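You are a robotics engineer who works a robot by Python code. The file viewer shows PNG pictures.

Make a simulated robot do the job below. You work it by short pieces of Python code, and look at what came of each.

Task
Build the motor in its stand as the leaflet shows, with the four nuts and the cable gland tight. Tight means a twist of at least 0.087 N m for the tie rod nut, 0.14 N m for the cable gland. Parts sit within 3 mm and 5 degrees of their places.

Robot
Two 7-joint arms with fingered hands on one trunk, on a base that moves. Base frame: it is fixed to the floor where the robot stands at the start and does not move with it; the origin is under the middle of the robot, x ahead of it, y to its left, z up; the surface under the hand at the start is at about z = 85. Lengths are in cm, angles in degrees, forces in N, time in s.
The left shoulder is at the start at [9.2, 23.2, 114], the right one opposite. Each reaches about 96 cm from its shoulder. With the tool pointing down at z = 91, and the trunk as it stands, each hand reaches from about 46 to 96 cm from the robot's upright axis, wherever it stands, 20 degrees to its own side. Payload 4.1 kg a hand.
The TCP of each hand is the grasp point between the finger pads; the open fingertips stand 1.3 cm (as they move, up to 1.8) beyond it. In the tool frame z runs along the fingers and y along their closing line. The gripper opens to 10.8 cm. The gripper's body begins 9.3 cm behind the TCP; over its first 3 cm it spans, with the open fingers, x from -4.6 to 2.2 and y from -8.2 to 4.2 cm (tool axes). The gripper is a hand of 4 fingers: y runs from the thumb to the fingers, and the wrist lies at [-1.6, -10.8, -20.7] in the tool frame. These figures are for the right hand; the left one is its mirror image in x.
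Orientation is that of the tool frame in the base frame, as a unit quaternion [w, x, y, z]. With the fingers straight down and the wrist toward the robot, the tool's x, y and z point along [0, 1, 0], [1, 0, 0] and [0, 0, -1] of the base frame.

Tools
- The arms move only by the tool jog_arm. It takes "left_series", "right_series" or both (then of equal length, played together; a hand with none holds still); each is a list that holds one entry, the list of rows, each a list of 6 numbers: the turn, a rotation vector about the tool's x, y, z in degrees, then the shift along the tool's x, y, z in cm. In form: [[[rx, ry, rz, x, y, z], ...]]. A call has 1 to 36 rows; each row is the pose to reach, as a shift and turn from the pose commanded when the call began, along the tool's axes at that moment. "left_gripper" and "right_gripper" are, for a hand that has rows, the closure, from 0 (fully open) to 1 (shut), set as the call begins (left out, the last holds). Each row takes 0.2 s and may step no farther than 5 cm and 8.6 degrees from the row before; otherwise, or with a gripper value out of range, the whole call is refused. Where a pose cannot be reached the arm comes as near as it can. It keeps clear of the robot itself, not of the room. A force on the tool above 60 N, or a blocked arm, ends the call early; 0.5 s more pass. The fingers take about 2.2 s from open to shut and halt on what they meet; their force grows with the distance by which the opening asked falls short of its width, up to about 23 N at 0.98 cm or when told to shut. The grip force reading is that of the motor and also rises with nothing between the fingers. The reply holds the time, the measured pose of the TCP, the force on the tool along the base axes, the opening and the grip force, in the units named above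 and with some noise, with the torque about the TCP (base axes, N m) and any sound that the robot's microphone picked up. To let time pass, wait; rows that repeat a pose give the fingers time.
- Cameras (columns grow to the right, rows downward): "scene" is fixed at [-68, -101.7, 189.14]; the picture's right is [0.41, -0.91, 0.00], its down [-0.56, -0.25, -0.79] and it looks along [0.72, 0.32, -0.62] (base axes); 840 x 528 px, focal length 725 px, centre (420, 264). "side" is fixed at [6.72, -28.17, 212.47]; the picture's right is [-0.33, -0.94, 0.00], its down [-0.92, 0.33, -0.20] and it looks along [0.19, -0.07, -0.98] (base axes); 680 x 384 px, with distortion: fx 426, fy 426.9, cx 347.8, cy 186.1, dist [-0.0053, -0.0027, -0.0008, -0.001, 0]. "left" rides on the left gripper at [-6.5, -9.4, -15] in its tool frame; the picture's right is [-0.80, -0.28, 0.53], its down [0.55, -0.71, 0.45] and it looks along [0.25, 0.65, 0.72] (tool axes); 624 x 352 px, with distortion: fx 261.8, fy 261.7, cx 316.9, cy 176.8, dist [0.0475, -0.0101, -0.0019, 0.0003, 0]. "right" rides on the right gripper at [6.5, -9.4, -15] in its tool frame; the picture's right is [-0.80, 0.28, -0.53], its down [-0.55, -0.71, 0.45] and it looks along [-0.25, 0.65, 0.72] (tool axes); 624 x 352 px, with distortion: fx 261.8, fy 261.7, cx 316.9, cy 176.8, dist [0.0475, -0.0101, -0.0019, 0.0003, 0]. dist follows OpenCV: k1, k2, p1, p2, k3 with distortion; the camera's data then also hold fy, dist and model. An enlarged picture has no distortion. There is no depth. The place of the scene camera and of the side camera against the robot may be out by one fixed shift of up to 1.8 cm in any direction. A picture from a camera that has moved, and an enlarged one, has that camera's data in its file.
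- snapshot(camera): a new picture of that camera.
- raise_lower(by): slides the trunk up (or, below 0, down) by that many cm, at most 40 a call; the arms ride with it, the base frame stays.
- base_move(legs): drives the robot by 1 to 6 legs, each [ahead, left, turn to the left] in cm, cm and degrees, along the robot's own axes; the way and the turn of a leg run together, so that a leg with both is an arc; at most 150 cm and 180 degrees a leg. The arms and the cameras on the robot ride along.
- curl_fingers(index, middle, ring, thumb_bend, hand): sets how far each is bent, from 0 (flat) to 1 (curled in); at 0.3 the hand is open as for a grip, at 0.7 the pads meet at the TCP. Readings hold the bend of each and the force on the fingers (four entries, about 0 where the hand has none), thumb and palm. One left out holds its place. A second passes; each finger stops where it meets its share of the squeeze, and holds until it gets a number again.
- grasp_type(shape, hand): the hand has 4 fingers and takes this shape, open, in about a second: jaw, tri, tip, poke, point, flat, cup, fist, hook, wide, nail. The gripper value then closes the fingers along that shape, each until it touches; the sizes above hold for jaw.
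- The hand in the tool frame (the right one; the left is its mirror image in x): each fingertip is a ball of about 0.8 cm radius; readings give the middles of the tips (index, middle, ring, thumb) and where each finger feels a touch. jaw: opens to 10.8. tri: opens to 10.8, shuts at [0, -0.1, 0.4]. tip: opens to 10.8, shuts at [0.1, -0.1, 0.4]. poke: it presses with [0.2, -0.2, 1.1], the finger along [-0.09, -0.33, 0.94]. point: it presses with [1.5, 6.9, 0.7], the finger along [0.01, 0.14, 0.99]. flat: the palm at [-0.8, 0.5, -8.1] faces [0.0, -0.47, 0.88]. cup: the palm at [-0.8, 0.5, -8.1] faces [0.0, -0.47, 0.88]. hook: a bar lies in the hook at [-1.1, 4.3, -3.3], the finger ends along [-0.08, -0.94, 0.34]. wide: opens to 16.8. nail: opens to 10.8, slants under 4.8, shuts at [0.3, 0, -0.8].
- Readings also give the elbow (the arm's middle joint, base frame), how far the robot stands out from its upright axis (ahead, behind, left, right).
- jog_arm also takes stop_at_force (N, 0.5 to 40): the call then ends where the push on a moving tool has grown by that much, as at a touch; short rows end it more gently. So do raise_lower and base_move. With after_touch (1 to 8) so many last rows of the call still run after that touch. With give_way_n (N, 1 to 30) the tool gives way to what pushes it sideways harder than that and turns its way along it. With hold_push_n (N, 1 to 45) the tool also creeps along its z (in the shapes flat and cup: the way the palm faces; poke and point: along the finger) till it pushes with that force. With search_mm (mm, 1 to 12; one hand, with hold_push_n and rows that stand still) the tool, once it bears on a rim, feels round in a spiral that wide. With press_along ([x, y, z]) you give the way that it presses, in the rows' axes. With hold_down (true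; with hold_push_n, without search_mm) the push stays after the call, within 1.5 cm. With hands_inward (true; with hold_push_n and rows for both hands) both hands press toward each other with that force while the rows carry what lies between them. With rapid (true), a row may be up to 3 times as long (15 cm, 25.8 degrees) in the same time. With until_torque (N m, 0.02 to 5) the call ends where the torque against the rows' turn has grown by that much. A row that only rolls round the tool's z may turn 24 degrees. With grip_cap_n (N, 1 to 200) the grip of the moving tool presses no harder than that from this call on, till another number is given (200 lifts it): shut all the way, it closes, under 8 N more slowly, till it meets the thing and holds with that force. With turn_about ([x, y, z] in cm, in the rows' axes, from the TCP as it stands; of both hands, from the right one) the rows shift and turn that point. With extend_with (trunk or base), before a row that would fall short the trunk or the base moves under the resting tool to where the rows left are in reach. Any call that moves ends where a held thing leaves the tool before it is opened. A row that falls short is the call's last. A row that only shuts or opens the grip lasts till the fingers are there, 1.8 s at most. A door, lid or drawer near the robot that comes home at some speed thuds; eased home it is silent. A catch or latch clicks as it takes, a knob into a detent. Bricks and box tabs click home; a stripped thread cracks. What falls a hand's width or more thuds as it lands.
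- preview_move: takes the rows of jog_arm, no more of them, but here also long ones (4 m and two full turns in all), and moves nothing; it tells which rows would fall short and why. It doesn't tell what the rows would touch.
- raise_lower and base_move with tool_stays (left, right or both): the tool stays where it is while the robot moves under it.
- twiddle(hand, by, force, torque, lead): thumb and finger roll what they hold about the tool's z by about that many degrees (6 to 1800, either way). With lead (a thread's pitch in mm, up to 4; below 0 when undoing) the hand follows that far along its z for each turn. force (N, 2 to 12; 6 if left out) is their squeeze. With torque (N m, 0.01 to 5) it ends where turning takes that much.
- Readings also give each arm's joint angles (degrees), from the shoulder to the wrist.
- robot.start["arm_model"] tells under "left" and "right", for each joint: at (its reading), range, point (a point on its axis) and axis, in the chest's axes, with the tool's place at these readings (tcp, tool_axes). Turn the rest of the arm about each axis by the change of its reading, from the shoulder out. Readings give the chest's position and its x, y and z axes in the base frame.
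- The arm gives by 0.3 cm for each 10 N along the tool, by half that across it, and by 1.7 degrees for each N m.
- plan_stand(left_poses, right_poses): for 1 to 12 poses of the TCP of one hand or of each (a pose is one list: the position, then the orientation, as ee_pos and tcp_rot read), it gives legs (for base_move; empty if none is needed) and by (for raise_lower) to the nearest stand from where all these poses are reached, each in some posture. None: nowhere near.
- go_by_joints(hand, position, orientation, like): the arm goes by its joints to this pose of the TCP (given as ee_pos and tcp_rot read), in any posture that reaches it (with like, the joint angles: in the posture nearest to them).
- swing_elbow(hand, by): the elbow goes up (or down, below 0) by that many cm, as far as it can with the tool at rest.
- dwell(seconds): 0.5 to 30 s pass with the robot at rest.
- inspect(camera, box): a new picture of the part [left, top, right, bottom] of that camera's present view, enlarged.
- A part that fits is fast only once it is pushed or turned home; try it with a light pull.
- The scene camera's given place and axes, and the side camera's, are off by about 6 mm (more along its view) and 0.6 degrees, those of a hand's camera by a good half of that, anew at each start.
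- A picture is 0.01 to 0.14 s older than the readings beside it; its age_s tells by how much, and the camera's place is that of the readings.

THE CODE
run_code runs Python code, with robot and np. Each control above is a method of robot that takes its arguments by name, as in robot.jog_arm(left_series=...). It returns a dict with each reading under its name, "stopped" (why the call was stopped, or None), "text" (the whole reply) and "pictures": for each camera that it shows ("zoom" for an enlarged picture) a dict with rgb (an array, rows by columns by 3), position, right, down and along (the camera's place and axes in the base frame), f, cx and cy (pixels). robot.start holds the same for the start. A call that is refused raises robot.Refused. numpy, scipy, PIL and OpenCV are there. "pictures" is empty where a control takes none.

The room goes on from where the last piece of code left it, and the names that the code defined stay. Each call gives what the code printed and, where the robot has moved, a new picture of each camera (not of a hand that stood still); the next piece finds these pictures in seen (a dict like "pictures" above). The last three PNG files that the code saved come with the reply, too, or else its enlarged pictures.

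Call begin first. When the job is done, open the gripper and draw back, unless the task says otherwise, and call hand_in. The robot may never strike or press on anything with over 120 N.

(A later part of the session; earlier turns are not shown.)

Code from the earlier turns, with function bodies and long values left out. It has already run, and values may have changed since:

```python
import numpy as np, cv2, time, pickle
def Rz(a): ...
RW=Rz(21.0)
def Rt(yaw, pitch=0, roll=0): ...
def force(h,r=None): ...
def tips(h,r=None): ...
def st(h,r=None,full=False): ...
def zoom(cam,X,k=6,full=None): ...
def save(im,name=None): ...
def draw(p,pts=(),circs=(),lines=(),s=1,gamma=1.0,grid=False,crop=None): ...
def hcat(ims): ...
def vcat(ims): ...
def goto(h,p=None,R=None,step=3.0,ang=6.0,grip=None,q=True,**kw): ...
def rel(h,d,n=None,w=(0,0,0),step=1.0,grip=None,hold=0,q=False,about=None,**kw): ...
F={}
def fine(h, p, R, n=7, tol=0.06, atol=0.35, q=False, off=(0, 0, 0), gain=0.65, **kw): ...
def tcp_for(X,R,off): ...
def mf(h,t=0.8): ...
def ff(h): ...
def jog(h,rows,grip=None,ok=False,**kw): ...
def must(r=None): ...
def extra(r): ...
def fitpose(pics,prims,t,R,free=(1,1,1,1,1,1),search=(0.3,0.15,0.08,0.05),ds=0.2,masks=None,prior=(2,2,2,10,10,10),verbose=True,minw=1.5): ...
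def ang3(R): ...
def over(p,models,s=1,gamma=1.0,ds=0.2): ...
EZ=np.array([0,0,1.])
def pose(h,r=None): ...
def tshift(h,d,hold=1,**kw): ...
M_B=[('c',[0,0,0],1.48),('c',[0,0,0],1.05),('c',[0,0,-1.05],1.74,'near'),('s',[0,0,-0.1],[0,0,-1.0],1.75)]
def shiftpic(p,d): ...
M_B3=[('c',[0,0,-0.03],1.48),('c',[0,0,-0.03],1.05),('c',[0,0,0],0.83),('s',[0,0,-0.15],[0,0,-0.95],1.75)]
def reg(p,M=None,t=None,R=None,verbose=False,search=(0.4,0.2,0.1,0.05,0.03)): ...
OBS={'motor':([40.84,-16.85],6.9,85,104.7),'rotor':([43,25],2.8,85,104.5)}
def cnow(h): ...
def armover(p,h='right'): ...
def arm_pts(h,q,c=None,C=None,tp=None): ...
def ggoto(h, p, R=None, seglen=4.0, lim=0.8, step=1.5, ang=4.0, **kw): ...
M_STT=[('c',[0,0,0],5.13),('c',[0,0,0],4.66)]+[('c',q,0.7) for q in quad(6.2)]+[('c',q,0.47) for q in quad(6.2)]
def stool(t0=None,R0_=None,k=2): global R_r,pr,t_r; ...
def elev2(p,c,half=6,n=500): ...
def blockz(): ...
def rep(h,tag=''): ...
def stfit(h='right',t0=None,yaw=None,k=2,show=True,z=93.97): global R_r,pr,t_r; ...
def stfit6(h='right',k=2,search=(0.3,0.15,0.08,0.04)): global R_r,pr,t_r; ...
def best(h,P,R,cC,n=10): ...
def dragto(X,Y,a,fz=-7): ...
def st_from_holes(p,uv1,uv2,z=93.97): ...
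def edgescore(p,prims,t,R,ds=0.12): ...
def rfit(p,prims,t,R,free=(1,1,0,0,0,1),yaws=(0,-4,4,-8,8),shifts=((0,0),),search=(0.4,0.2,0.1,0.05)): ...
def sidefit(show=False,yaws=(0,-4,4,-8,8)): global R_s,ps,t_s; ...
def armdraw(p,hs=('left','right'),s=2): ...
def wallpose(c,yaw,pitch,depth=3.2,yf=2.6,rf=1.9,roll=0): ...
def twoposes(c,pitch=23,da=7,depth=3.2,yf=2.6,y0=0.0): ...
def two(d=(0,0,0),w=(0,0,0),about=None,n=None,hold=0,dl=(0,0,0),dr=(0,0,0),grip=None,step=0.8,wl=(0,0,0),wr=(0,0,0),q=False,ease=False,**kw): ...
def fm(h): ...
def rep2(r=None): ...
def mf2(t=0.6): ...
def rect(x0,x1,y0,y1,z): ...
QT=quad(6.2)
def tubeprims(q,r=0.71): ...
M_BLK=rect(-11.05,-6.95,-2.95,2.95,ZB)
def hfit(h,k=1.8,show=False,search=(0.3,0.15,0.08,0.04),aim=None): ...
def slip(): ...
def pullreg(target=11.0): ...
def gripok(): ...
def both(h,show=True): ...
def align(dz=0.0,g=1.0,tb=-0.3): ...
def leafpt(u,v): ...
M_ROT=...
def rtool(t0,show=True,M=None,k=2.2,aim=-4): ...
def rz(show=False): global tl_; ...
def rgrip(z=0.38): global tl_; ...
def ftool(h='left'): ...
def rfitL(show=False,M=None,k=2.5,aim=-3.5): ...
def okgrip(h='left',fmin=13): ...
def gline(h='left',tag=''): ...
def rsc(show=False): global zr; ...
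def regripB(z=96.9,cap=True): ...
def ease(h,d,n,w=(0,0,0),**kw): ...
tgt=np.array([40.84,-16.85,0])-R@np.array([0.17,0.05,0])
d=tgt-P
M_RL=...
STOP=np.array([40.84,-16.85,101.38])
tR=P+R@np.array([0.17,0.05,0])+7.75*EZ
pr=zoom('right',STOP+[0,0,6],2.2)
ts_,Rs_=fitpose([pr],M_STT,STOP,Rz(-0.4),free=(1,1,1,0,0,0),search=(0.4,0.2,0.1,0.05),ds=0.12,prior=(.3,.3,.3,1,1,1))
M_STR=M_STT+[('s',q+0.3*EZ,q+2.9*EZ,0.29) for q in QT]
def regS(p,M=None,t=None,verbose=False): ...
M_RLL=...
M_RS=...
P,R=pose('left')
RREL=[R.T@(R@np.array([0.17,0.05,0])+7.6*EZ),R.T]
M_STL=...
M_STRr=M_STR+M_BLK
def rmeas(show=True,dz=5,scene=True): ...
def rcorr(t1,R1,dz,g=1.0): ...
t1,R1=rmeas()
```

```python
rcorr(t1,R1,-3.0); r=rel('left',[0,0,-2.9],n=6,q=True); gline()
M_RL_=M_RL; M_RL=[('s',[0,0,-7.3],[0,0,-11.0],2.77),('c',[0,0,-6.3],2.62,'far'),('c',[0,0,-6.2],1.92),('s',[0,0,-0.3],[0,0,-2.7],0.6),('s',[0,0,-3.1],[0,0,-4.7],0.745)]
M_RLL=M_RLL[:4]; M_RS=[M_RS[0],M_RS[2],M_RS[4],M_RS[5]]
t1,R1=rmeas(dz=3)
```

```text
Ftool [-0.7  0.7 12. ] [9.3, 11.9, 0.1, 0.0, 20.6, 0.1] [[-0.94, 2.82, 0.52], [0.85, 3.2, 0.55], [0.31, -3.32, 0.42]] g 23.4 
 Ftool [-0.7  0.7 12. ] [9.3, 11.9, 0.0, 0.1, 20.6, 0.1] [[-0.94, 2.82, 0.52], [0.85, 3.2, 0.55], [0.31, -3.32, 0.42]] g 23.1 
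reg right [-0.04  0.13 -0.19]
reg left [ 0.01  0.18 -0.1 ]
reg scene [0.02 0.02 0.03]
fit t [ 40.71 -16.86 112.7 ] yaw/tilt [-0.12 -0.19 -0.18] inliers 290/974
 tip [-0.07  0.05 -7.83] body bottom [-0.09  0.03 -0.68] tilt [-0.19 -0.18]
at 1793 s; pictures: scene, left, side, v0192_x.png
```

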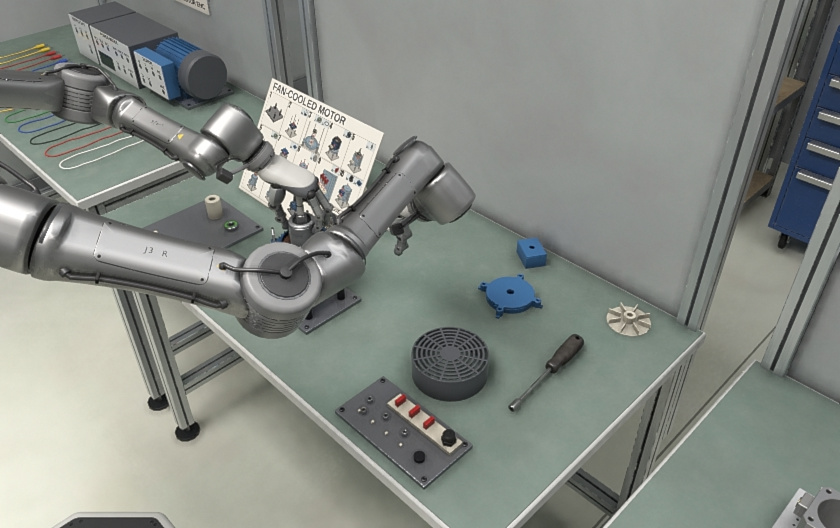

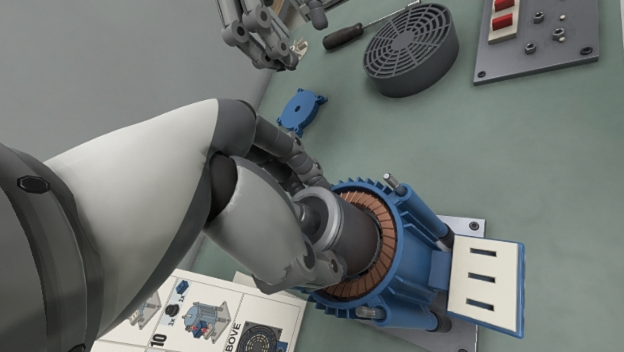

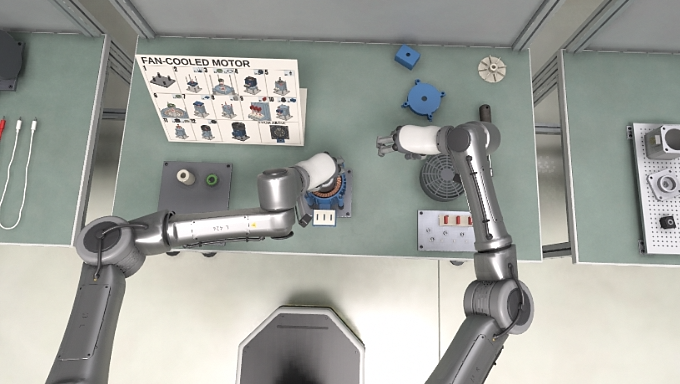

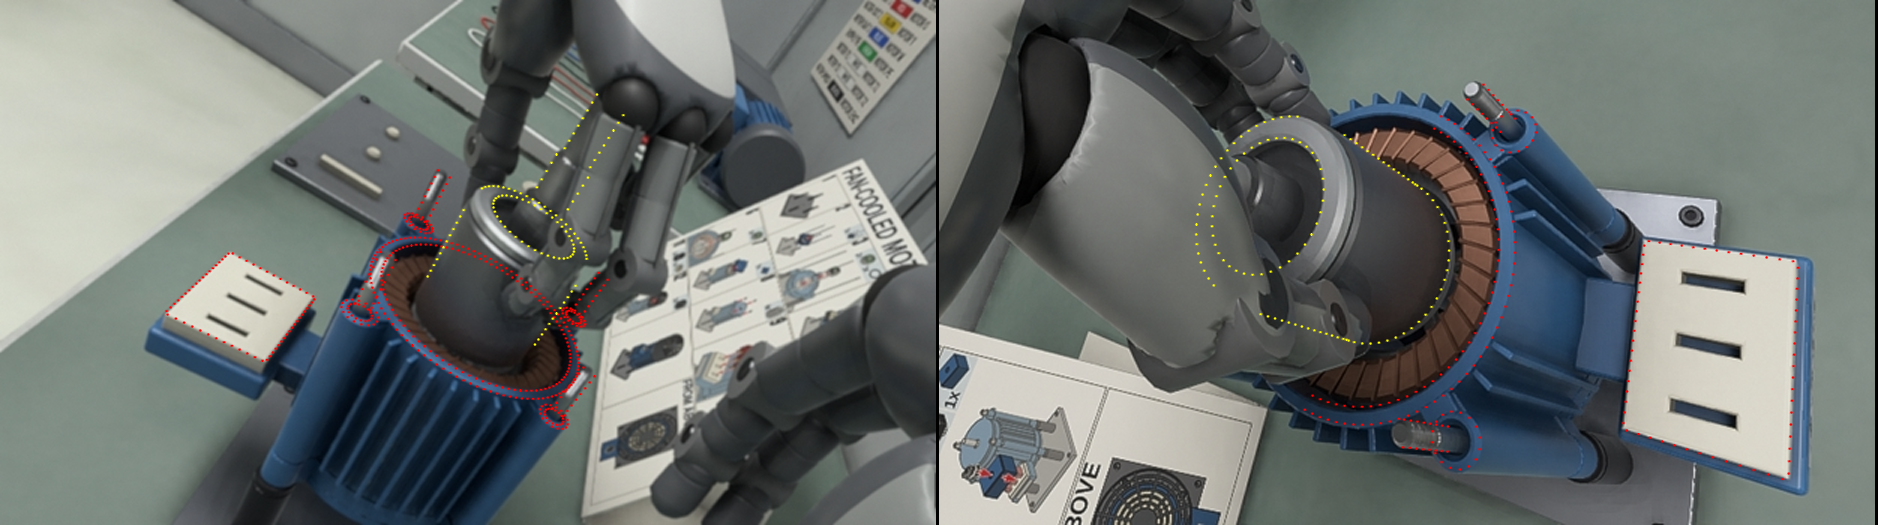

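```python
ctr=t1-10*R1@EZ
rel('left',[0.08,-0.03,0],w=(0,0,24),about=ctr,n=8,hold=1,q=True); gline()
t1,R1=rmeas(False,dz=3); rcorr(t1,R1,-0.3,g=0.8)
for i in range(8):
    r=rel('left',[0,0,-0.25],n=1,hold=2,q=True,ok=True); f=RW@np.array(r['left_mean force']); print(round(pose('left')[0][2],2),np.round(f,1),r['left_finger forces'],r['stopped'])
    if f[2]>-7 or r['stopped']: break
t1,R1=rmeas(dz=3)
```

```text
Ftool [-1.1  0.6 12. ] [9.3, 11.9, 0.0, 0.0, 20.6, 0.0] [[-0.94, 2.82, 0.52], [0.85, 3.2, 0.55], [0.31, -3.32, 0.42]] g 22.6 
reg right [-0.03  0.09 -0.19]
reg left [ 0.02  0.04 -0.1 ]
reg scene [0.02 0.05 0.08]
fit t [ 40.85 -16.97 112.66] yaw/tilt [24.21  0.15 -0.11] inliers 319/974
 tip [-0.04 -0.08 -7.87] body bottom [-0.02 -0.1  -0.72] tilt [ 0.15 -0.11]
 Ftool [-1.1  0.6 12. ] [9.3, 12.1, 0.0, 0.0, 20.7, 0.0] [[-0.94, 2.82, 0.52], [0.85, 3.2, 0.55], [0.31, -3.32, 0.42]] g 23.3 
104.76 [ -0.3   0.5 -12.2] [9.3, 11.9, 0.1, 0.0, 20.5, 0.0] None
104.59 [ -0.3   0.3 -12.1] [9.3, 11.9, 0.0, 0.1, 20.4, 0.0] None
104.42 [ -0.4  -0.2 -11.2] [9.4, 11.8, 0.0, 0.0, 20.7, 0.0] None
104.04 [ -0.4  -0.2 -12.2] [9.5, 11.8, 0.1, 0.0, 20.5, 0.0] None
103.79 [ -0.2  -0.1 -12.1] [9.7, 12.2, 0.1, 0.1, 20.7, 0.0] None
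103.61 [ -0.6  -0.1 -11.9] [9.6, 12.1, 0.0, 0.0, 20.9, 0.1] None
103.31 [ -0.6   0.7 -11.8] [9.4, 12.0, 0.0, 0.0, 20.9, 0.1] None
103.07 [ -0.4   0.5 -11.8] [9.5, 12.0, 0.0, 0.0, 20.9, 0.0] None
reg right [-0.03  0.06 -0.13]
reg left [ 0.07  0.12 -0.15]
reg scene [-0.05 -0.06 -0.1 ]
fit t [ 40.86 -16.82 110.27] yaw/tilt [24.2   0.2   0.88] inliers 294/976
 tip [ -0.05  -0.26 -10.25] body bottom [-0.02 -0.15 -3.1 ] tilt [0.2  0.88]
at 1806 s; pictures: scene, left, side, v0193_x.png
```

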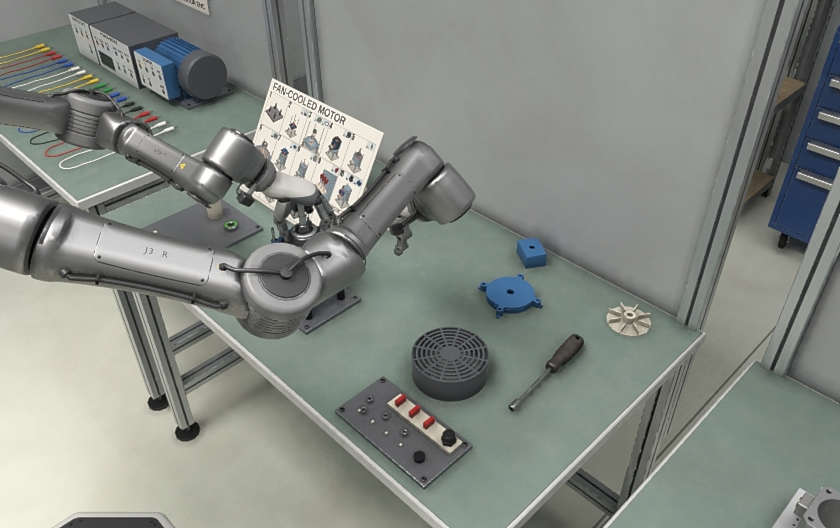

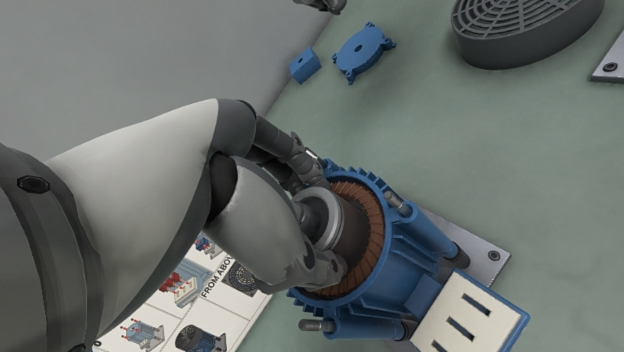

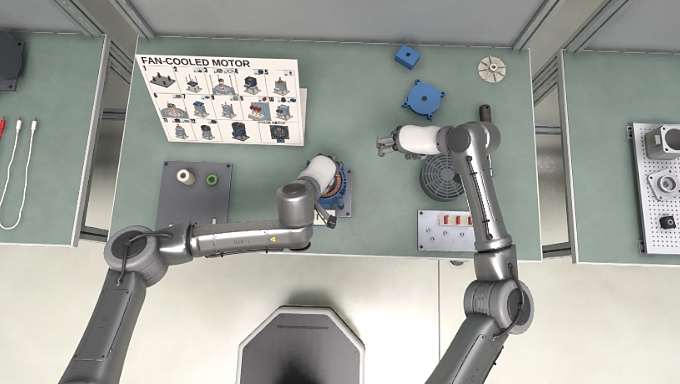

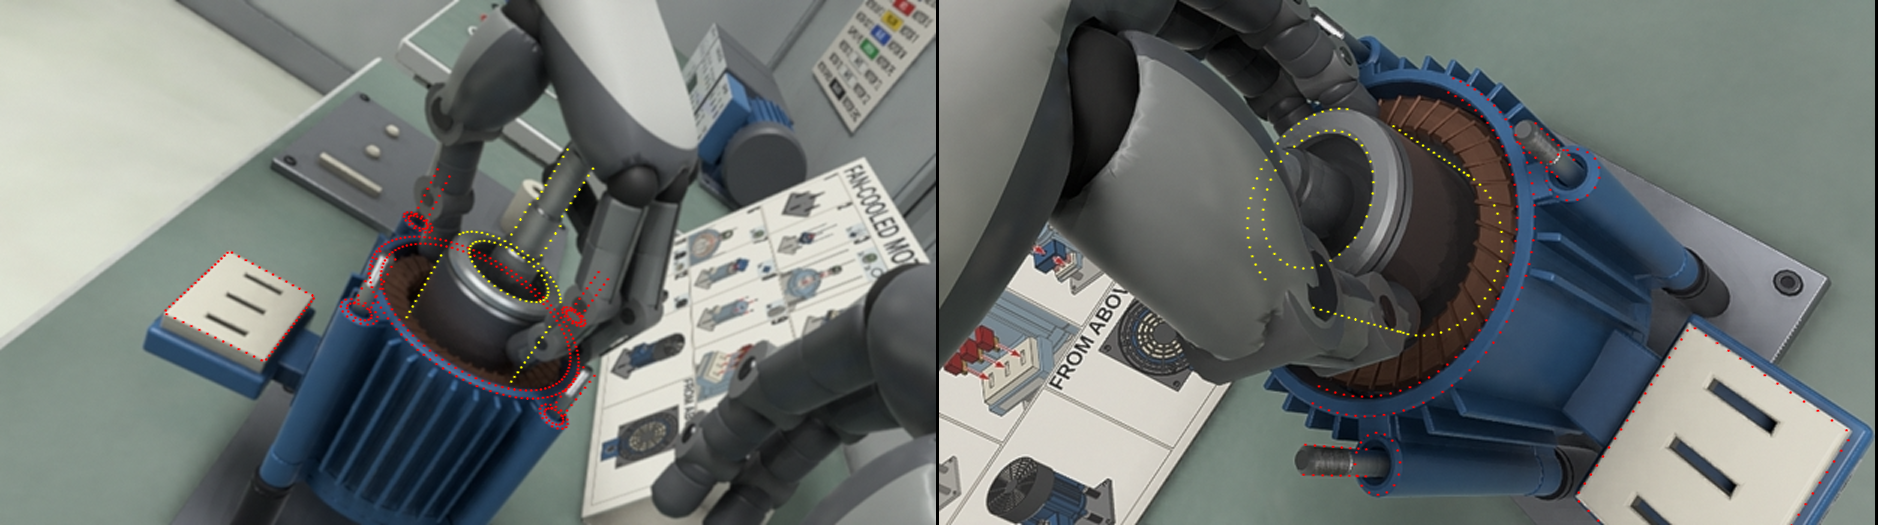

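```python
for i in range(7):
    r=rel('left',[0,0,-0.2],n=1,hold=2,q=True,ok=True); f=RW@np.array(r['left_mean force']); print(round(pose('left')[0][2],2),np.round(f,1),r['left_finger forces'],r['stopped'])
    if f[2]>-9.5 or r['stopped']: break
rel('left',[0,0,0.1],n=1,q=True,ok=True)
def ztop():
    p=zoom('right',STOP+[0,0,3],3); p=shiftpic(p,[-0.03,0.08,-0.16]); best=None
    M=[('c',[0,0,-6.3],2.62,'far'),('c',[0,0,-6.2],1.92),('c',[0,0,-0.06],0.56,'far'),('c',[0,0,-4.97],0.97,'near'),('c',[0,0,-2.95],0.72,'near')]
    zs=np.arange(106,110.6,0.05); sc=[edgescore(p,M,np.array([STOP[0],STOP[1],z]),np.eye(3),0.08) for z in zs]; return zs[int(np.argmax(sc))],p
print(ztop()[0])
for cap in (19,17,16,15,14,13,12):
    r=jog('left',[[0]*6]*8,grip=1.0,grip_cap_n=cap,ok=True); f=RW@np.array(r['left_mean force']) if 'left_mean force' in r else force('left')
    z,p=ztop(); print(cap,np.round(f,1),r['left_finger forces'],'ztop',round(z,2),r['stopped'],extra(r)[-60:])
    if f[2]>-3: break
save(draw(p,s=1.5))
```

```text
102.84 [ -0.4   0.4 -11.7] [9.6, 12.1, 0.1, 0.0, 21.1, 0.0] None
102.48 [ -0.5   0.5 -11.7] [9.5, 12.1, 0.0, 0.0, 20.9, 0.0] None
102.52 [ -0.3   0.2 -11.9] [9.5, 12.1, 0.1, 0.0, 21.0, 0.1] None
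102.49 [ 1.2 -0.1 -7.7] [11.7, 12.4, 0.0, 0.0, 23.6, 0.1] None
109.69999999999979
19 [-0.2 -0.6 -8.3] [11.0, 10.6, 0.0, 0.0, 18.3, 0.0] ztop 109.7 None .96, 2.63, 0.72], [0.95, 2.78, 0.52], -, [0.3, -2.73, 0.36]]
17 [-0.5 -0.3 -8.4] [9.0, 9.5, 0.0, 0.0, 17.0, 0.1] ztop 109.45 None .9, 2.63, 0.68], [0.95, 2.76, 0.46], -, [0.33, -2.82, 0.43]]
16 [-0.  -0.5 -8.6] [8.2, 9.6, 0.1, 0.0, 16.8, 0.0] ztop 109.45 None 87, 2.64, 0.68], [0.92, 2.74, 0.46], -, [0.31, -2.86, 0.41]]
15 [-0.1 -0.7 -7. ] [0.0, 3.3, 0.1, 0.0, 6.4, 0.0] ztop 106.55 stopped in row 7 (left hand): the held thing left the tool; the commanded pose is now the measured one ng left the tool; the commanded pose is now the measured one
14 [-3.6 -0.3 -2.2] [0.4, 8.2, 0.0, 0.0, 11.3, 0.0] ztop 106.5 None .2, 0.34, 0.24], [0.81, 0.88, 0.37], -, [0.16, -0.38, 0.17]]
at 1821 s; pictures: scene, left, side, v0194_x.png
```

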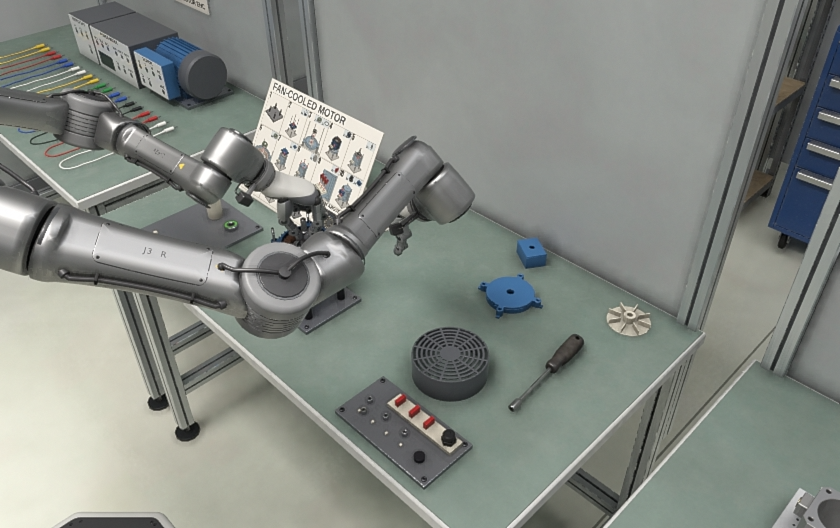

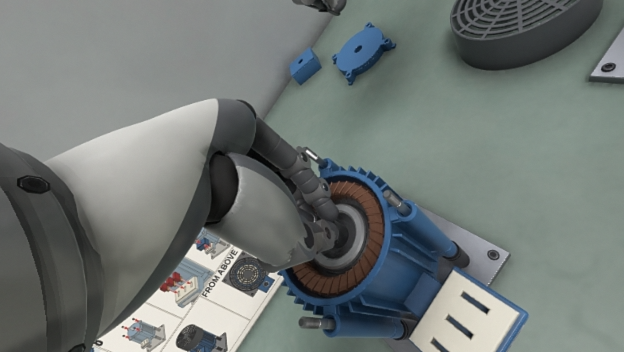

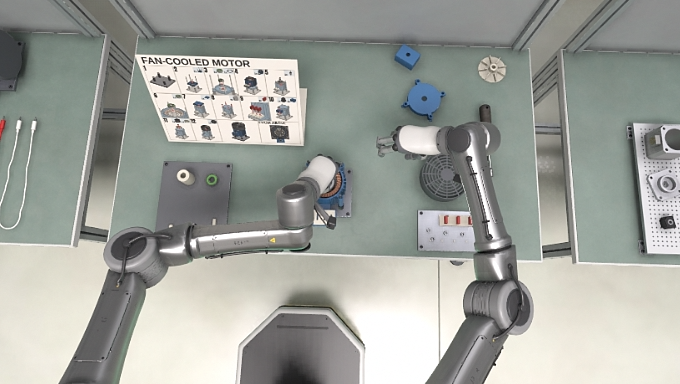

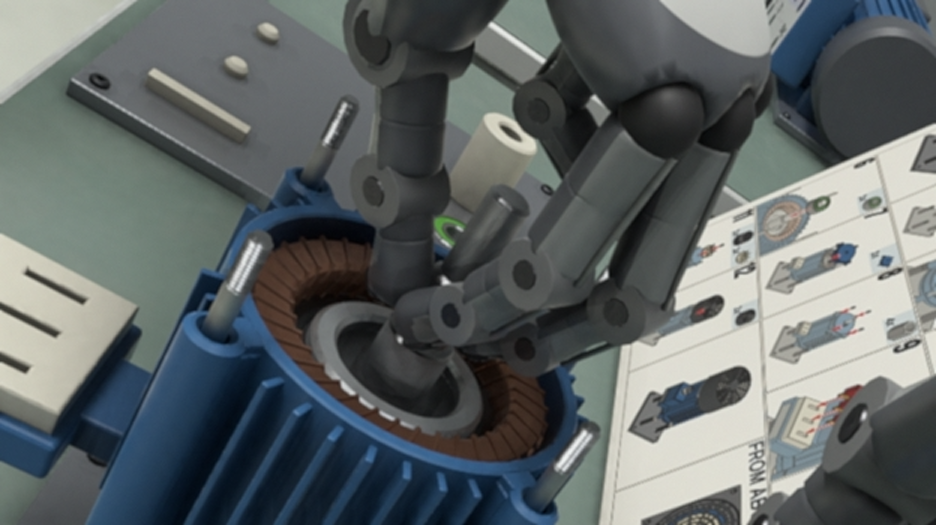

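```python
r=jog('left',[[0]*6]*6,grip=0.52,grip_cap_n=5,ok=True); rep('left')
r=rel('left',[0,0,9],n=8,stop_at_force=5); must(r)
OBS['motor']=([40.84,-16.85],7.0,85,106.7); OBS['rotor']=([43.4,25.1],1.9,85,91.3)
pl=zoom('left',STOP+[0,0,1],2.5); pr=zoom('right',STOP+[0,0,1],3)
save(hcat([draw(pl,s=1.4),draw(pr,s=1.4)]))
print(ztop()[0]); print(M_B,M_B3,F['b1'])
```

```text
L [ 40.55 -17.27 103.29] [-26.    1.2   4. ] F [-0.2 -0.2 -0.2] T [0.04 0.01 0.  ] ff [0.0, 0.1, 0.0, 0.1, 0.0, 0.0] w 4.88 t 1825.3 
L p [ 40.77 -17.2  111.87] ypr [-26.    1.2   4. ] F [ 0.3  0.  -0.3] T [-0.01 -0.    0.02] w 4.88 g 0.1 stop: None
106.49999999999997
[('c', [0, 0, 0], 1.48), ('c', [0, 0, 0], 1.05), ('c', [0, 0, -1.05], 1.74, 'near'), ('s', [0, 0, -0.1], [0, 0, -1.0], 1.75)] [('c', [0, 0, -0.03], 1.48), ('c', [0, 0, -0.03], 1.05), ('c', [0, 0, 0], 0.83), ('s', [0, 0, -0.15], [0, 0, -0.95], 1.75)] [43.377 17.931 87.109]
at 1829 s; pictures: scene, left, side, v0195_x.png
```

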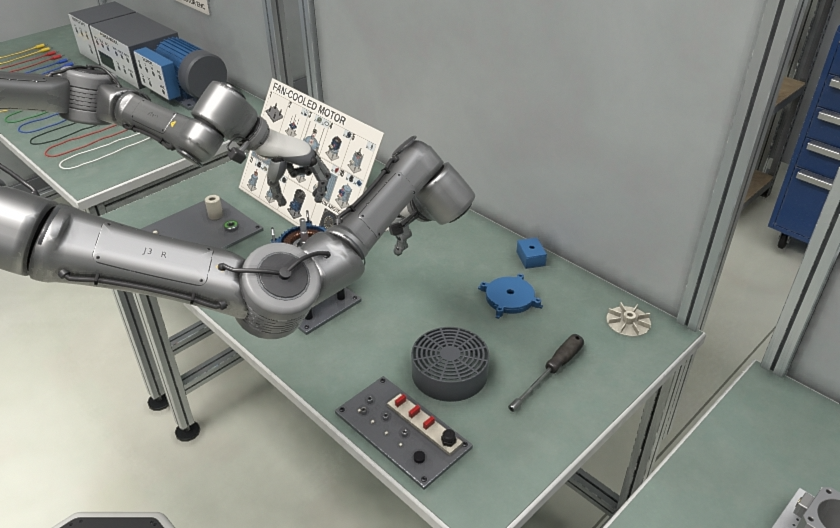

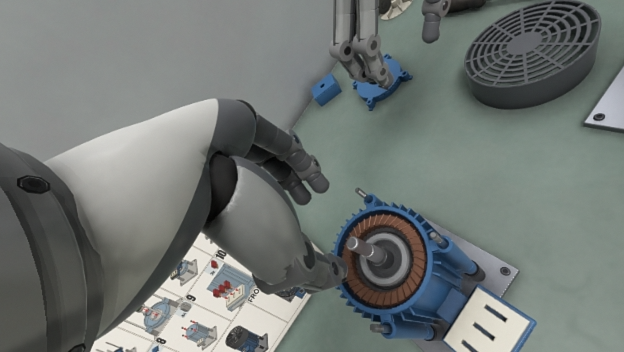

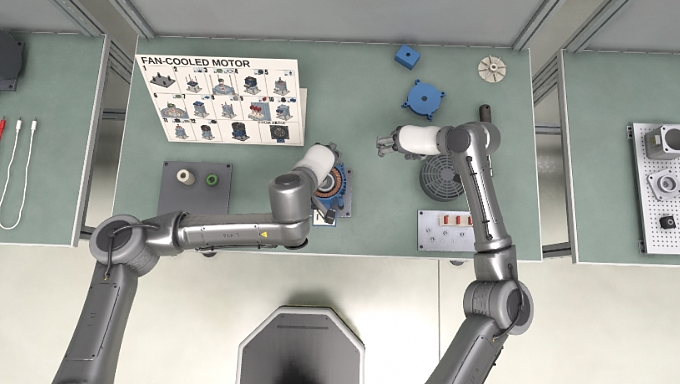

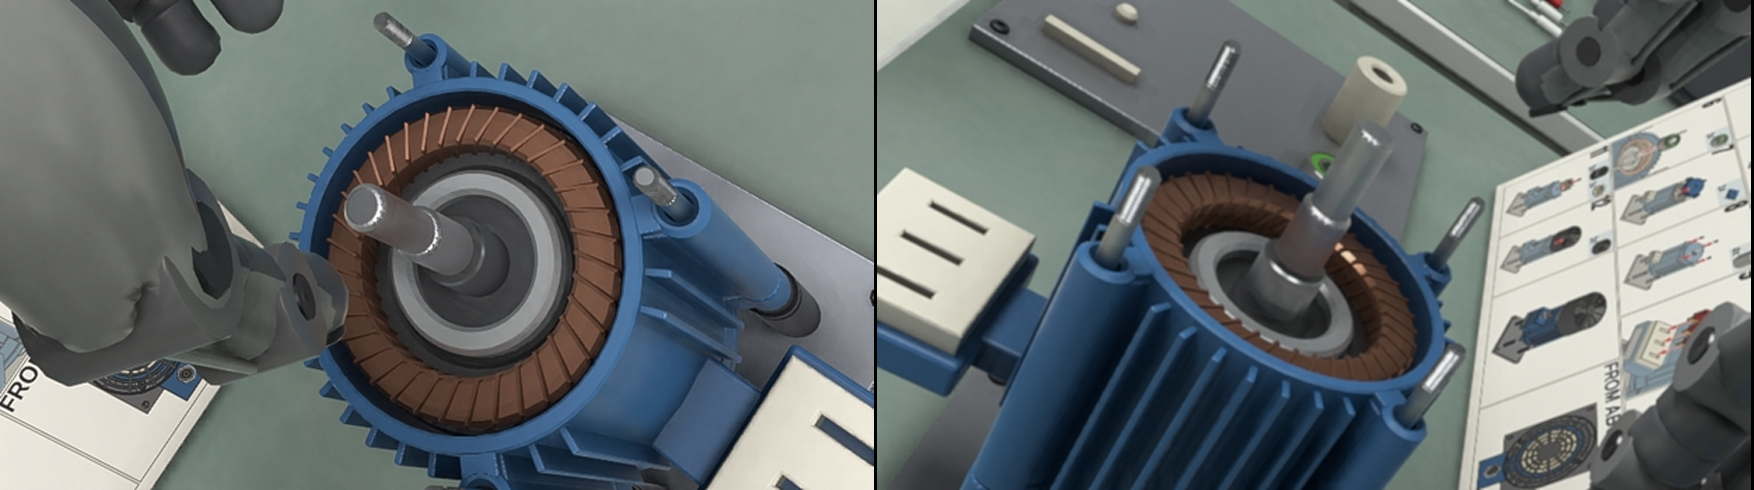

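```python
RB=Rt(-22,0,0); B1=F['b1'].copy(); offb=np.array([0.1,0.1,0.38])
goto('left',[42,5,113],RB,step=4); ggoto('left',tcp_for(B1+6*EZ,RB,offb),RB,seglen=10,step=3)
jog('left',[[0]*6],grip=0.52); fine('left',B1+2.5*EZ,RB,off=offb,n=3)
def bfit(h,t0,R0_=np.eye(3),free=(1,1,0,0,0,0),k=4,show=True,M=None):
    p=zoom(h,t0,k); Ph,Rh=p['hand']; t,R=fitpose([p],M or M_B3,t0,R0_,free=free,search=(0.3,0.15,0.08,0.04),ds=0.06)
    if show: save(over(p,[(M or M_B3,t,R)],s=1.3,ds=0.12))
    return t,R,Rh.T@(t-Ph)
t,R,s=bfit('left',B1); print(s); ff('left')
```

```text
L p [43.31 17.77 93.82] ypr [-22.    0.4   0.1] F [0.1 0.1 0.1] T [-0.01 -0.03 -0.03] w 4.9 g 0.1 stop: None
left {'leafA': 23.7, 'leafH': 10.4, 'wall': 41.2, 'table': 16.6, 'motor': 27.9, 'rotor': 15.0} elb [  6.   42.7 122.7]
fine 3 err [-0.05  0.21  0.13] L p [43.2  18.08 90.12] ypr [-22.    0.2  -0.1] F [0.7 0.1 0.8] T [0.03 0.02 0.01] w 4.9 g 0.1 stop: None
fit t [43.37 17.92 87.11] yaw/tilt [0. 0. 0.] inliers 341/375
[-0.077  0.188  3.008]
  tips [[-0.91, 3.29, 0.36], [0.87, 3.46, 0.48], [2.66, -0.79, -5.99], [0.32, -3.46, 0.33]] ff [0.0, 0.1, 0.0, 0.0, 0.0, 0.0] w 4.9 g 0.1
at 1837 s; pictures: scene, left, side, v0196_x.png
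```

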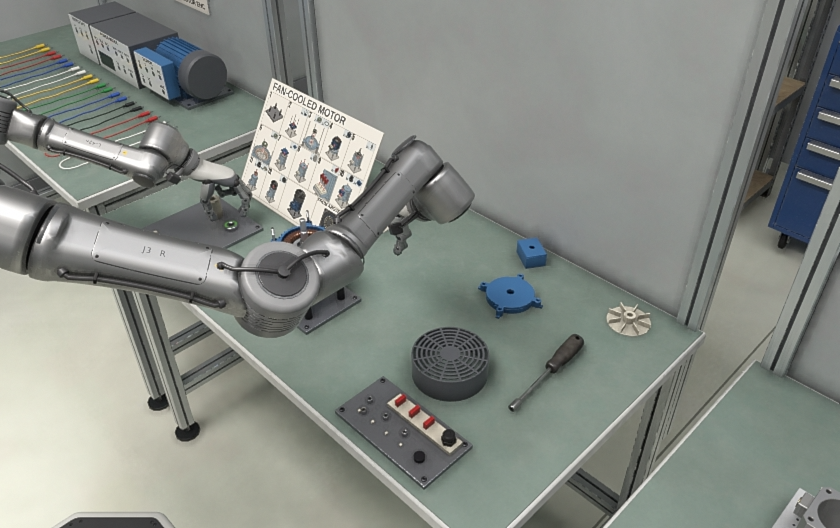

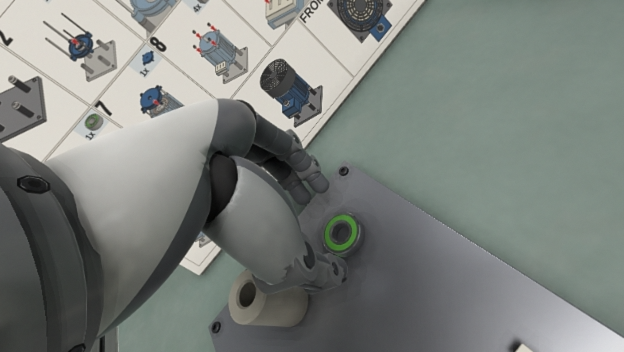

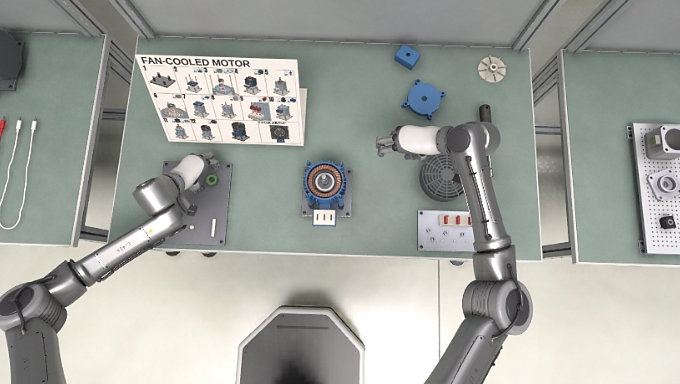

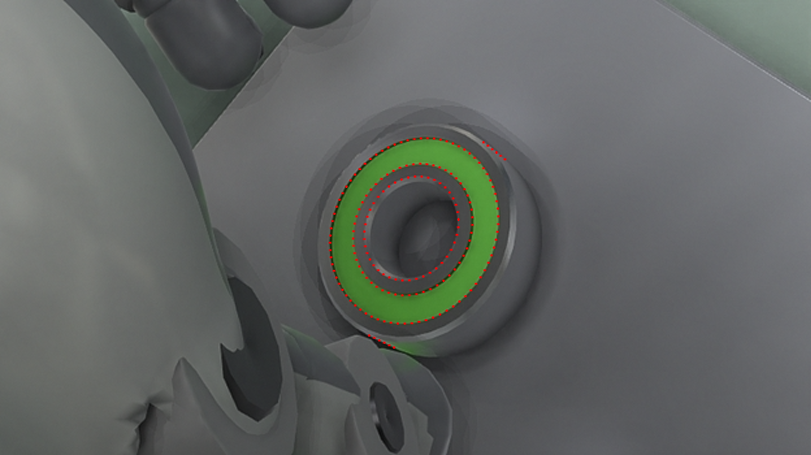

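```python
tshift('left',[s[0]-offb[0],s[1]-offb[1],0]); rel('left',[0,0,-2.1],n=3,q=True)
t,R,s=bfit('left',B1,show=False); print(s)
if np.linalg.norm(s[:2]-offb[:2])>0.1: tshift('left',[s[0]-offb[0],s[1]-offb[1],0])
r=rel('left',[0,0,-1.0],n=10,stop_at_force=2)
r=jog('left',[[0]*6]*12,grip=1.0,grip_cap_n=3,ok=True); gline(); print(extra(r)); print(np.round(tips('left'),2))
r=rel('left',[0,0,1.5],n=5,ok=True,q=True); gline()
t,R,s=bfit('left',B1+[0,0,pose('left')[0][2]-87.45],free=(1,1,1,1,1,0)); print(s)
mf('left',4); gline(); t,R,s=bfit('left',t,R,free=(1,1,1,1,1,0),show=False); print(s)
```

```text
fit t [43.42 18.02 87.11] yaw/tilt [0. 0. 0.] inliers 332/375
[0.185 0.13  1.009]
L p [43.25 17.84 87.31] ypr [-22.    0.1  -0. ] F [-0.6 -1.1  0.4] T [ 0.04 -0.02 -0.01] w 4.93 g 0.1 stop: stopped in row 10 (left hand): the force on the tool changed by as much as was asked; the commanded pose now lies on the row's line, as far along as the tool got
    stopped in row 10 (left hand): the force on the tool changed by as much as was asked; the commanded pose now lies on the row's line, as far along as the tool got
 Ftool [ 0.2 -0.5 -1.2] [1.4, 1.4, 0.1, 0.0, 4.4, 0.1] [[-0.87, 2.12, 0.47], [0.94, 2.24, 0.4], [0.12, -2.31, 0.44]] g 2.4 
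left_touch: [[-0.82, 1.49, 0.55], [0.67, 1.54, 0.43], -, [-0.1, -2.1, 0.73]]
[[44.87 16.26 86.88]
 [45.66 17.89 86.95]
 [43.6  20.66 93.88]
 [41.13 18.83 86.91]]
 Ftool [ 0.2 -0.5 -1.2] [1.7, 1.7, 0.1, 0.1, 2.9, 0.0] [[-0.87, 2.12, 0.47], [0.94, 2.24, 0.4], [0.12, -2.31, 0.44]] g 3.0 
fit t [42.82 17.84 89.31] yaw/tilt [ 0.06 -1.35  2.92] inliers 165/375
[-0.161 -0.445 -0.409]
 Ftool [0.  0.  0.4] [1.6, 1.4, 0.0, 0.1, 2.7, 0.0] [[-0.87, 2.12, 0.47], [0.94, 2.24, 0.4], [0.05, -2.23, 0.33]] g 3.1 
fit t [42.61 17.87 89.53] yaw/tilt [0.02 1.8  2.72] inliers 172/375
[-0.266 -0.638 -0.712]
at 1849 s; pictures: scene, left, side, v0197_x.png
```

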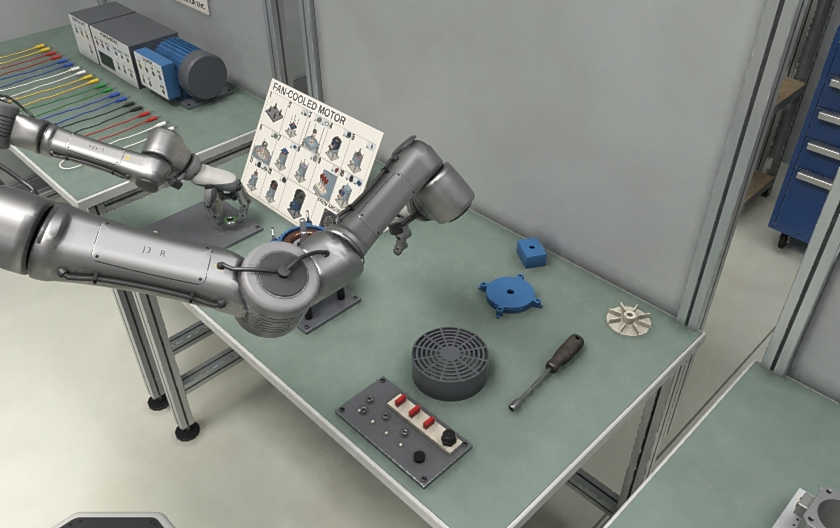

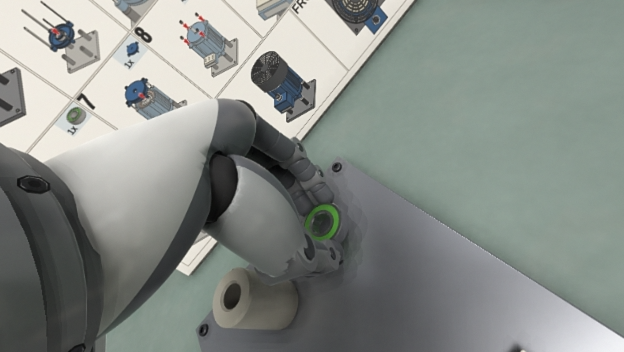

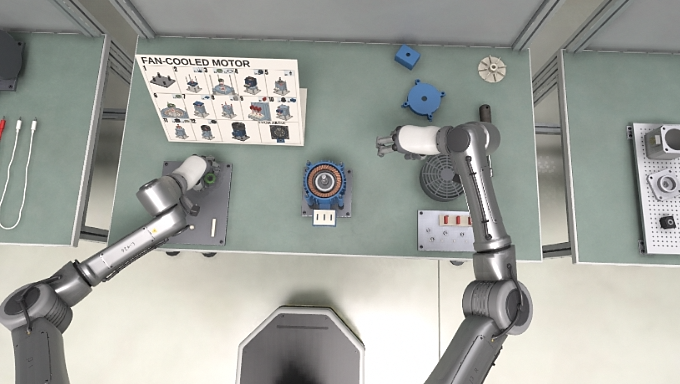

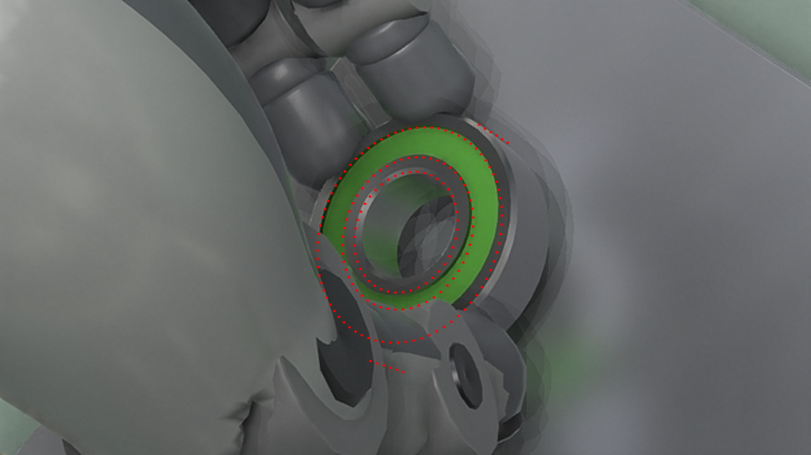

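```python
P,R=pose('left'); BREL=[np.array([0.05,0.03,0.25]),R.T]
goto('left',[P[0],P[1],110],RB,step=2)
SH=np.array([40.84,-16.85,106.52])
goto('left',tcp_for(SH+[0,0,2.6],RB,BREL[0]),RB,step=2); gline()
def bmeas(show=True,scene=True,free=(1,1,1,1,1,0)):
    P,R=pose('left'); t0=P+R@BREL[0]; R0_=R@BREL[1]
    MS=M_ROT[:2]+[M_ROT[5],('c',[0,0,-6.2],1.92),('c',[0,0,-6.3],2.62,'far')]
    ps=[zoom('right',(t0+SH)/2-[0,0,1.2],4.5),zoom('left',(t0+SH)/2-[0,0,1.0],3.5)]
    if scene: ps.append(zoom('scene',t0,6))
    ps=[reg(p,MS,SH,np.eye(3),verbose=True,search=(0.3,0.15,0.08,0.04)) for p in ps]
    MB=[('c',[0,0,-0.03],1.48),('c',[0,0,-0.03],1.05),('c',[0,0,-1.05],1.73,'near'),('s',[0,0,-0.15],[0,0,-0.95],1.75)]
    t,Rb=fitpose(ps,MB,t0,R0_,free=free,search=(0.3,0.15,0.08,0.04),ds=0.06,prior=(.3,.3,.3,5,5,5))
    print(' rel',np.round(t-SH,2),'tilt',np.round(ang3(Rb)[1:],1),'in tool',np.round(R.T@(t-P),2))
    if show: save(hcat([over(p,[(MS,SH,np.eye(3)),(MB,t,Rb)],s=1.2 if i<2 else 0.8,ds=0.15) for i,p in enumerate(ps)]))
    return t,Rb,ps
t,Rb,ps=bmeas()
```

```text
Ftool [0.  0.  0.4] [1.7, 0.9, 0.0, 0.0, 2.7, 0.0] [[-0.95, 2.14, 0.33], [0.94, 2.24, 0.4], [0.05, -2.23, 0.33]] g 3.4 
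reg right [-0.08 -0.38  0.34]
reg left [-0.17  0.02  0.1 ]
reg scene [-0.05  0.   -0.04]
fit t [ 40.85 -17.03 109.23] yaw/tilt [ 0.02  1.36 -1.02] inliers 568/1121
 rel [ 0.01 -0.18  2.71] tilt [ 1.4 -1. ] in tool [ 0.01 -0.07  0.12]
at 1856 s; pictures: scene, left, side
```

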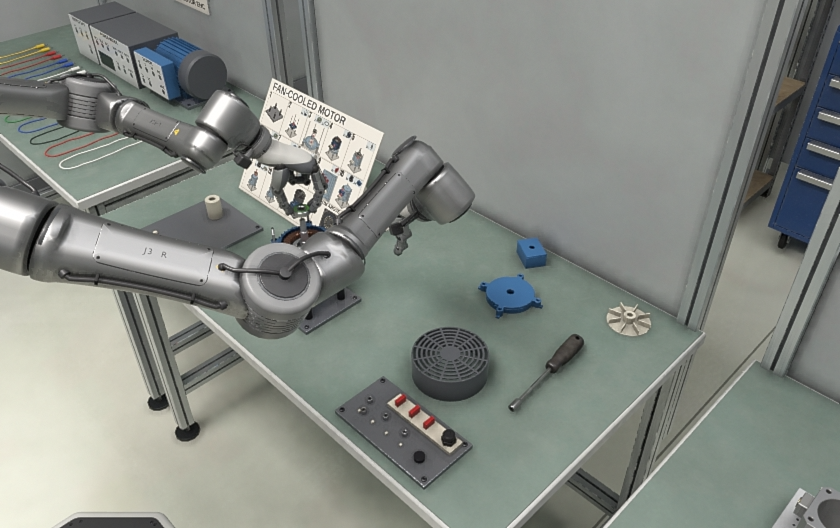

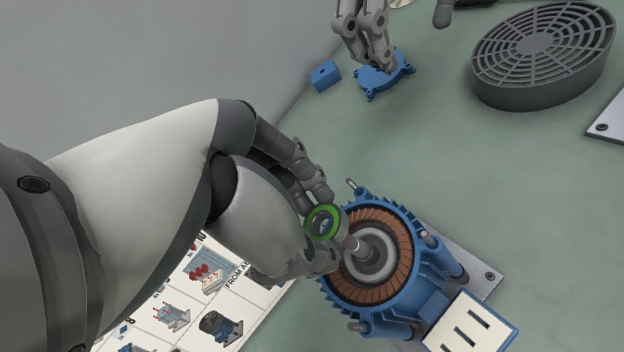

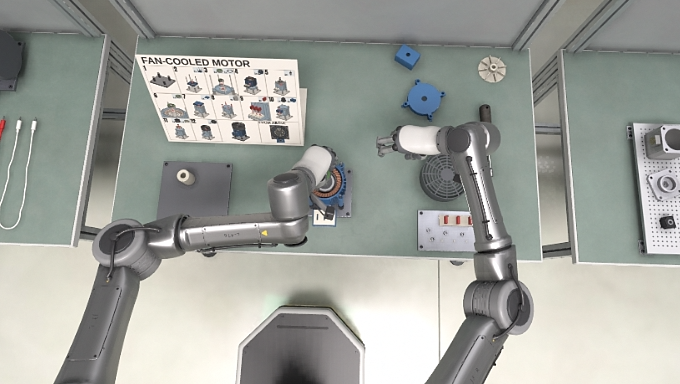

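```python
MS=M_ROT[:2]+[M_ROT[5],('c',[0,0,-6.2],1.92),('c',[0,0,-6.3],2.62,'far')]
MB=[('c',[0,0,-0.03],1.48),('c',[0,0,-0.03],1.05),('c',[0,0,-1.05],1.73,'near'),('s',[0,0,-0.15],[0,0,-0.95],1.75)]
def show3(ps,mods,s=1.3):
    ims=[over(p,mods,s=s if p['cam'] in('left','right') else 1.0,ds=0.15) for p in ps]
    save(vcat([hcat(ims[:2])]+([hcat(ims[2:4])] if len(ims)>2 else [])))
show3(ps,[(MS,SH,np.eye(3)),(MB,t,Rb)])
```

```text
at 1856 s; pictures: v0199_x.png
```

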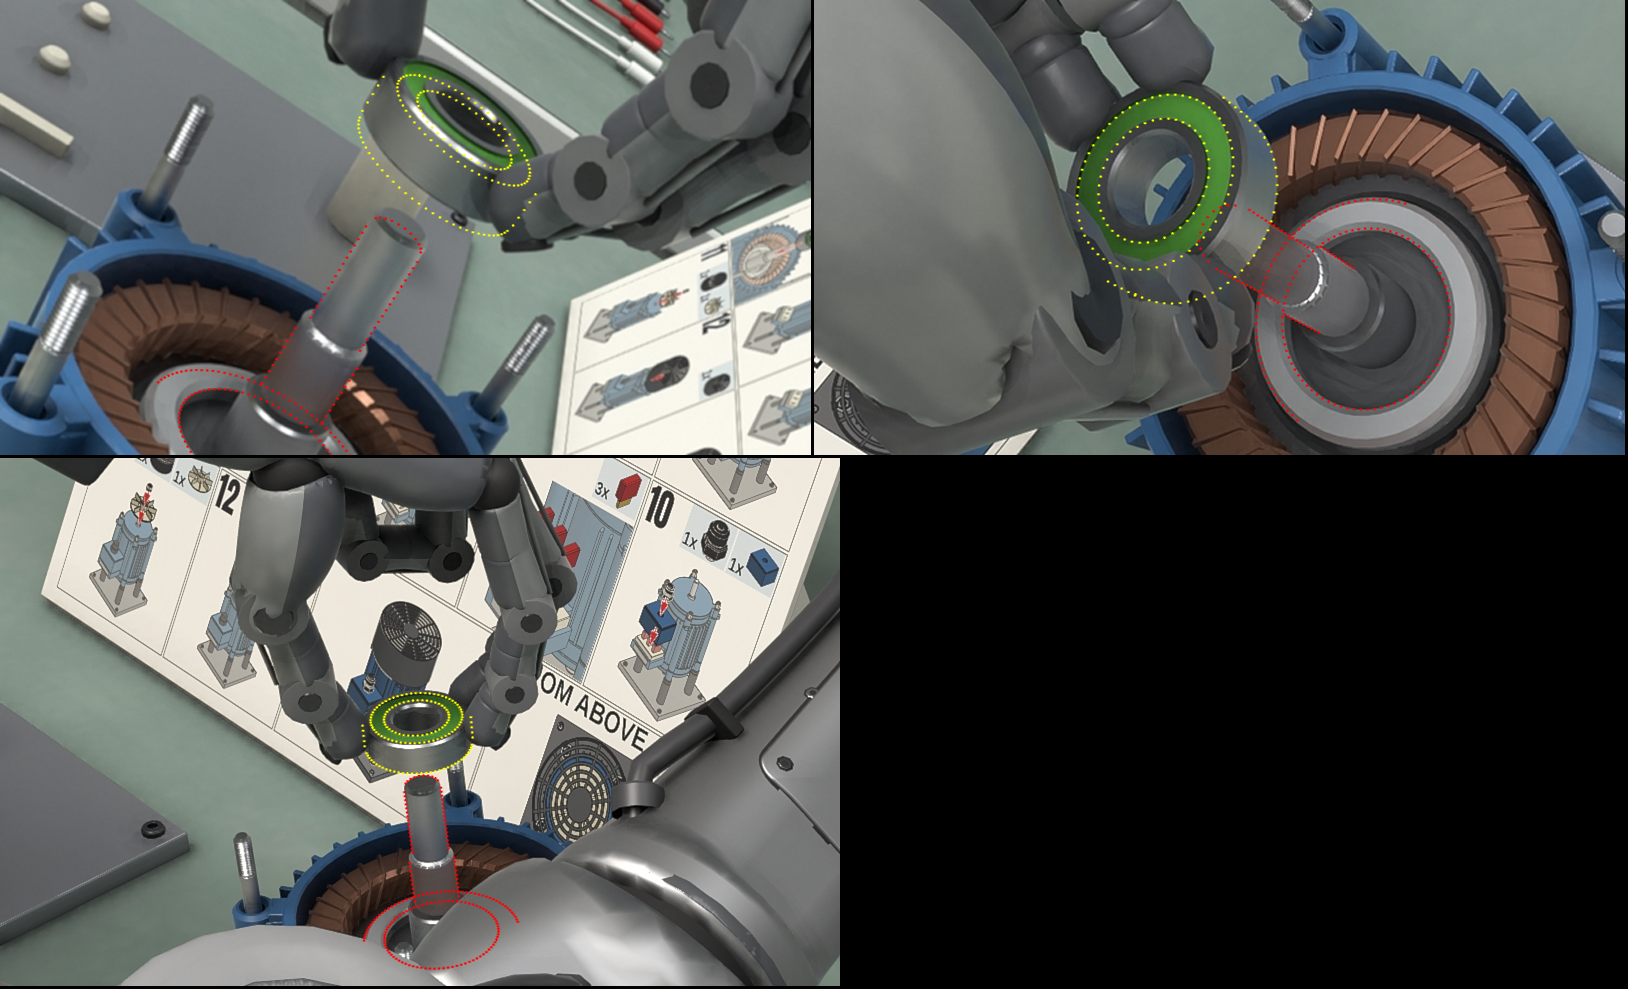

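```python
def bmeas(show=True,free=(1,1,1,1,1,0)):
    P,R=pose('left'); t0=P+R@BREL[0]; R0_=R@BREL[1]
    ps=[zoom('left',(t0+SH)/2-[0,0,1.0],3.5),zoom('scene',t0,6)]
    ps=[reg(p,MS,SH,np.eye(3),verbose=True,search=(0.3,0.15,0.08,0.04)) for p in ps]
    t,Rb=fitpose(ps,MB,t0,R0_,free=free,search=(0.3,0.15,0.08,0.04),ds=0.06,prior=(.3,.3,.3,5,5,5))
    print(' rel',np.round(t-SH,2),'tilt',np.round(ang3(Rb)[1:],1),'in tool',np.round(R.T@(t-P),2))
    BREL[0]=R.T@(t-P); BREL[1]=R.T@Rb
    if show: show3(ps+[zoom('right',t0,6)],[(MS,SH,np.eye(3)),(MB,t,Rb)])
    return t,Rb
t,Rb=bmeas(False)
a=ang3(Rb); d=SH-t; d[2]=-1.1; rel('left',d,w=(a[2],-a[1],0),about=t,n=3,hold=1,q=True)
t,Rb=bmeas(False)
d=SH-t; d[2]=0
if np.linalg.norm(d)>0.07: rel('left',d*0.8,n=1,hold=1,q=True)
r=rel('left',[0,0,-2.9],n=15,stop_at_force=1.5); gline()
t,Rb=bmeas()
```

```text
reg left [-0.17  0.02  0.09]
reg scene [-0.05  0.   -0.04]
fit t [ 40.85 -17.02 109.23] yaw/tilt [-0.    1.08 -0.97] inliers 500/748
 rel [ 0.01 -0.17  2.71] tilt [ 1.1 -1. ] in tool [ 0.01 -0.07  0.12]
reg left [-0.16  0.07  0.24]
reg scene [-0.07 -0.01 -0.07]
fit t [ 40.7  -16.78 107.99] yaw/tilt [-0.16 -6.24 -1.07] inliers 336/746
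 rel [-0.14  0.07  1.47] tilt [-6.2 -1.1] in tool [0.11 0.05 0.34]
L p [ 40.87 -16.91 105.26] ypr [-22.1   0.9  -0.4] F [ 0.  -0.1 -0.5] T [0.01 0.01 0.01] w 2.67 g 2.9 stop: None
    left_touch: [[-0.83, 1.54, 0.38], [0.58, 1.53, 0.42], -, [-0.11, -1.56, 0.36]]
 Ftool [0.  0.  0.4] [1.9, 1.0, 0.0, 0.1, 2.7, 0.1] [[-0.95, 2.14, 0.33], [0.83, 2.18, 0.38], [0.05, -2.23, 0.33]] g 2.9 
reg left [-0.01  0.19 -0.02]
reg scene [-0.06 -0.   -0.05]
fit t [ 40.88 -16.75 105.1 ] yaw/tilt [-0.19 -0.26 -1.01] inliers 411/747
 rel [ 0.04  0.1  -1.42] tilt [-0.3 -1. ] in tool [ 0.15 -0.06  0.16]
at 1862 s; pictures: scene, left, side, v0200_x.png
```

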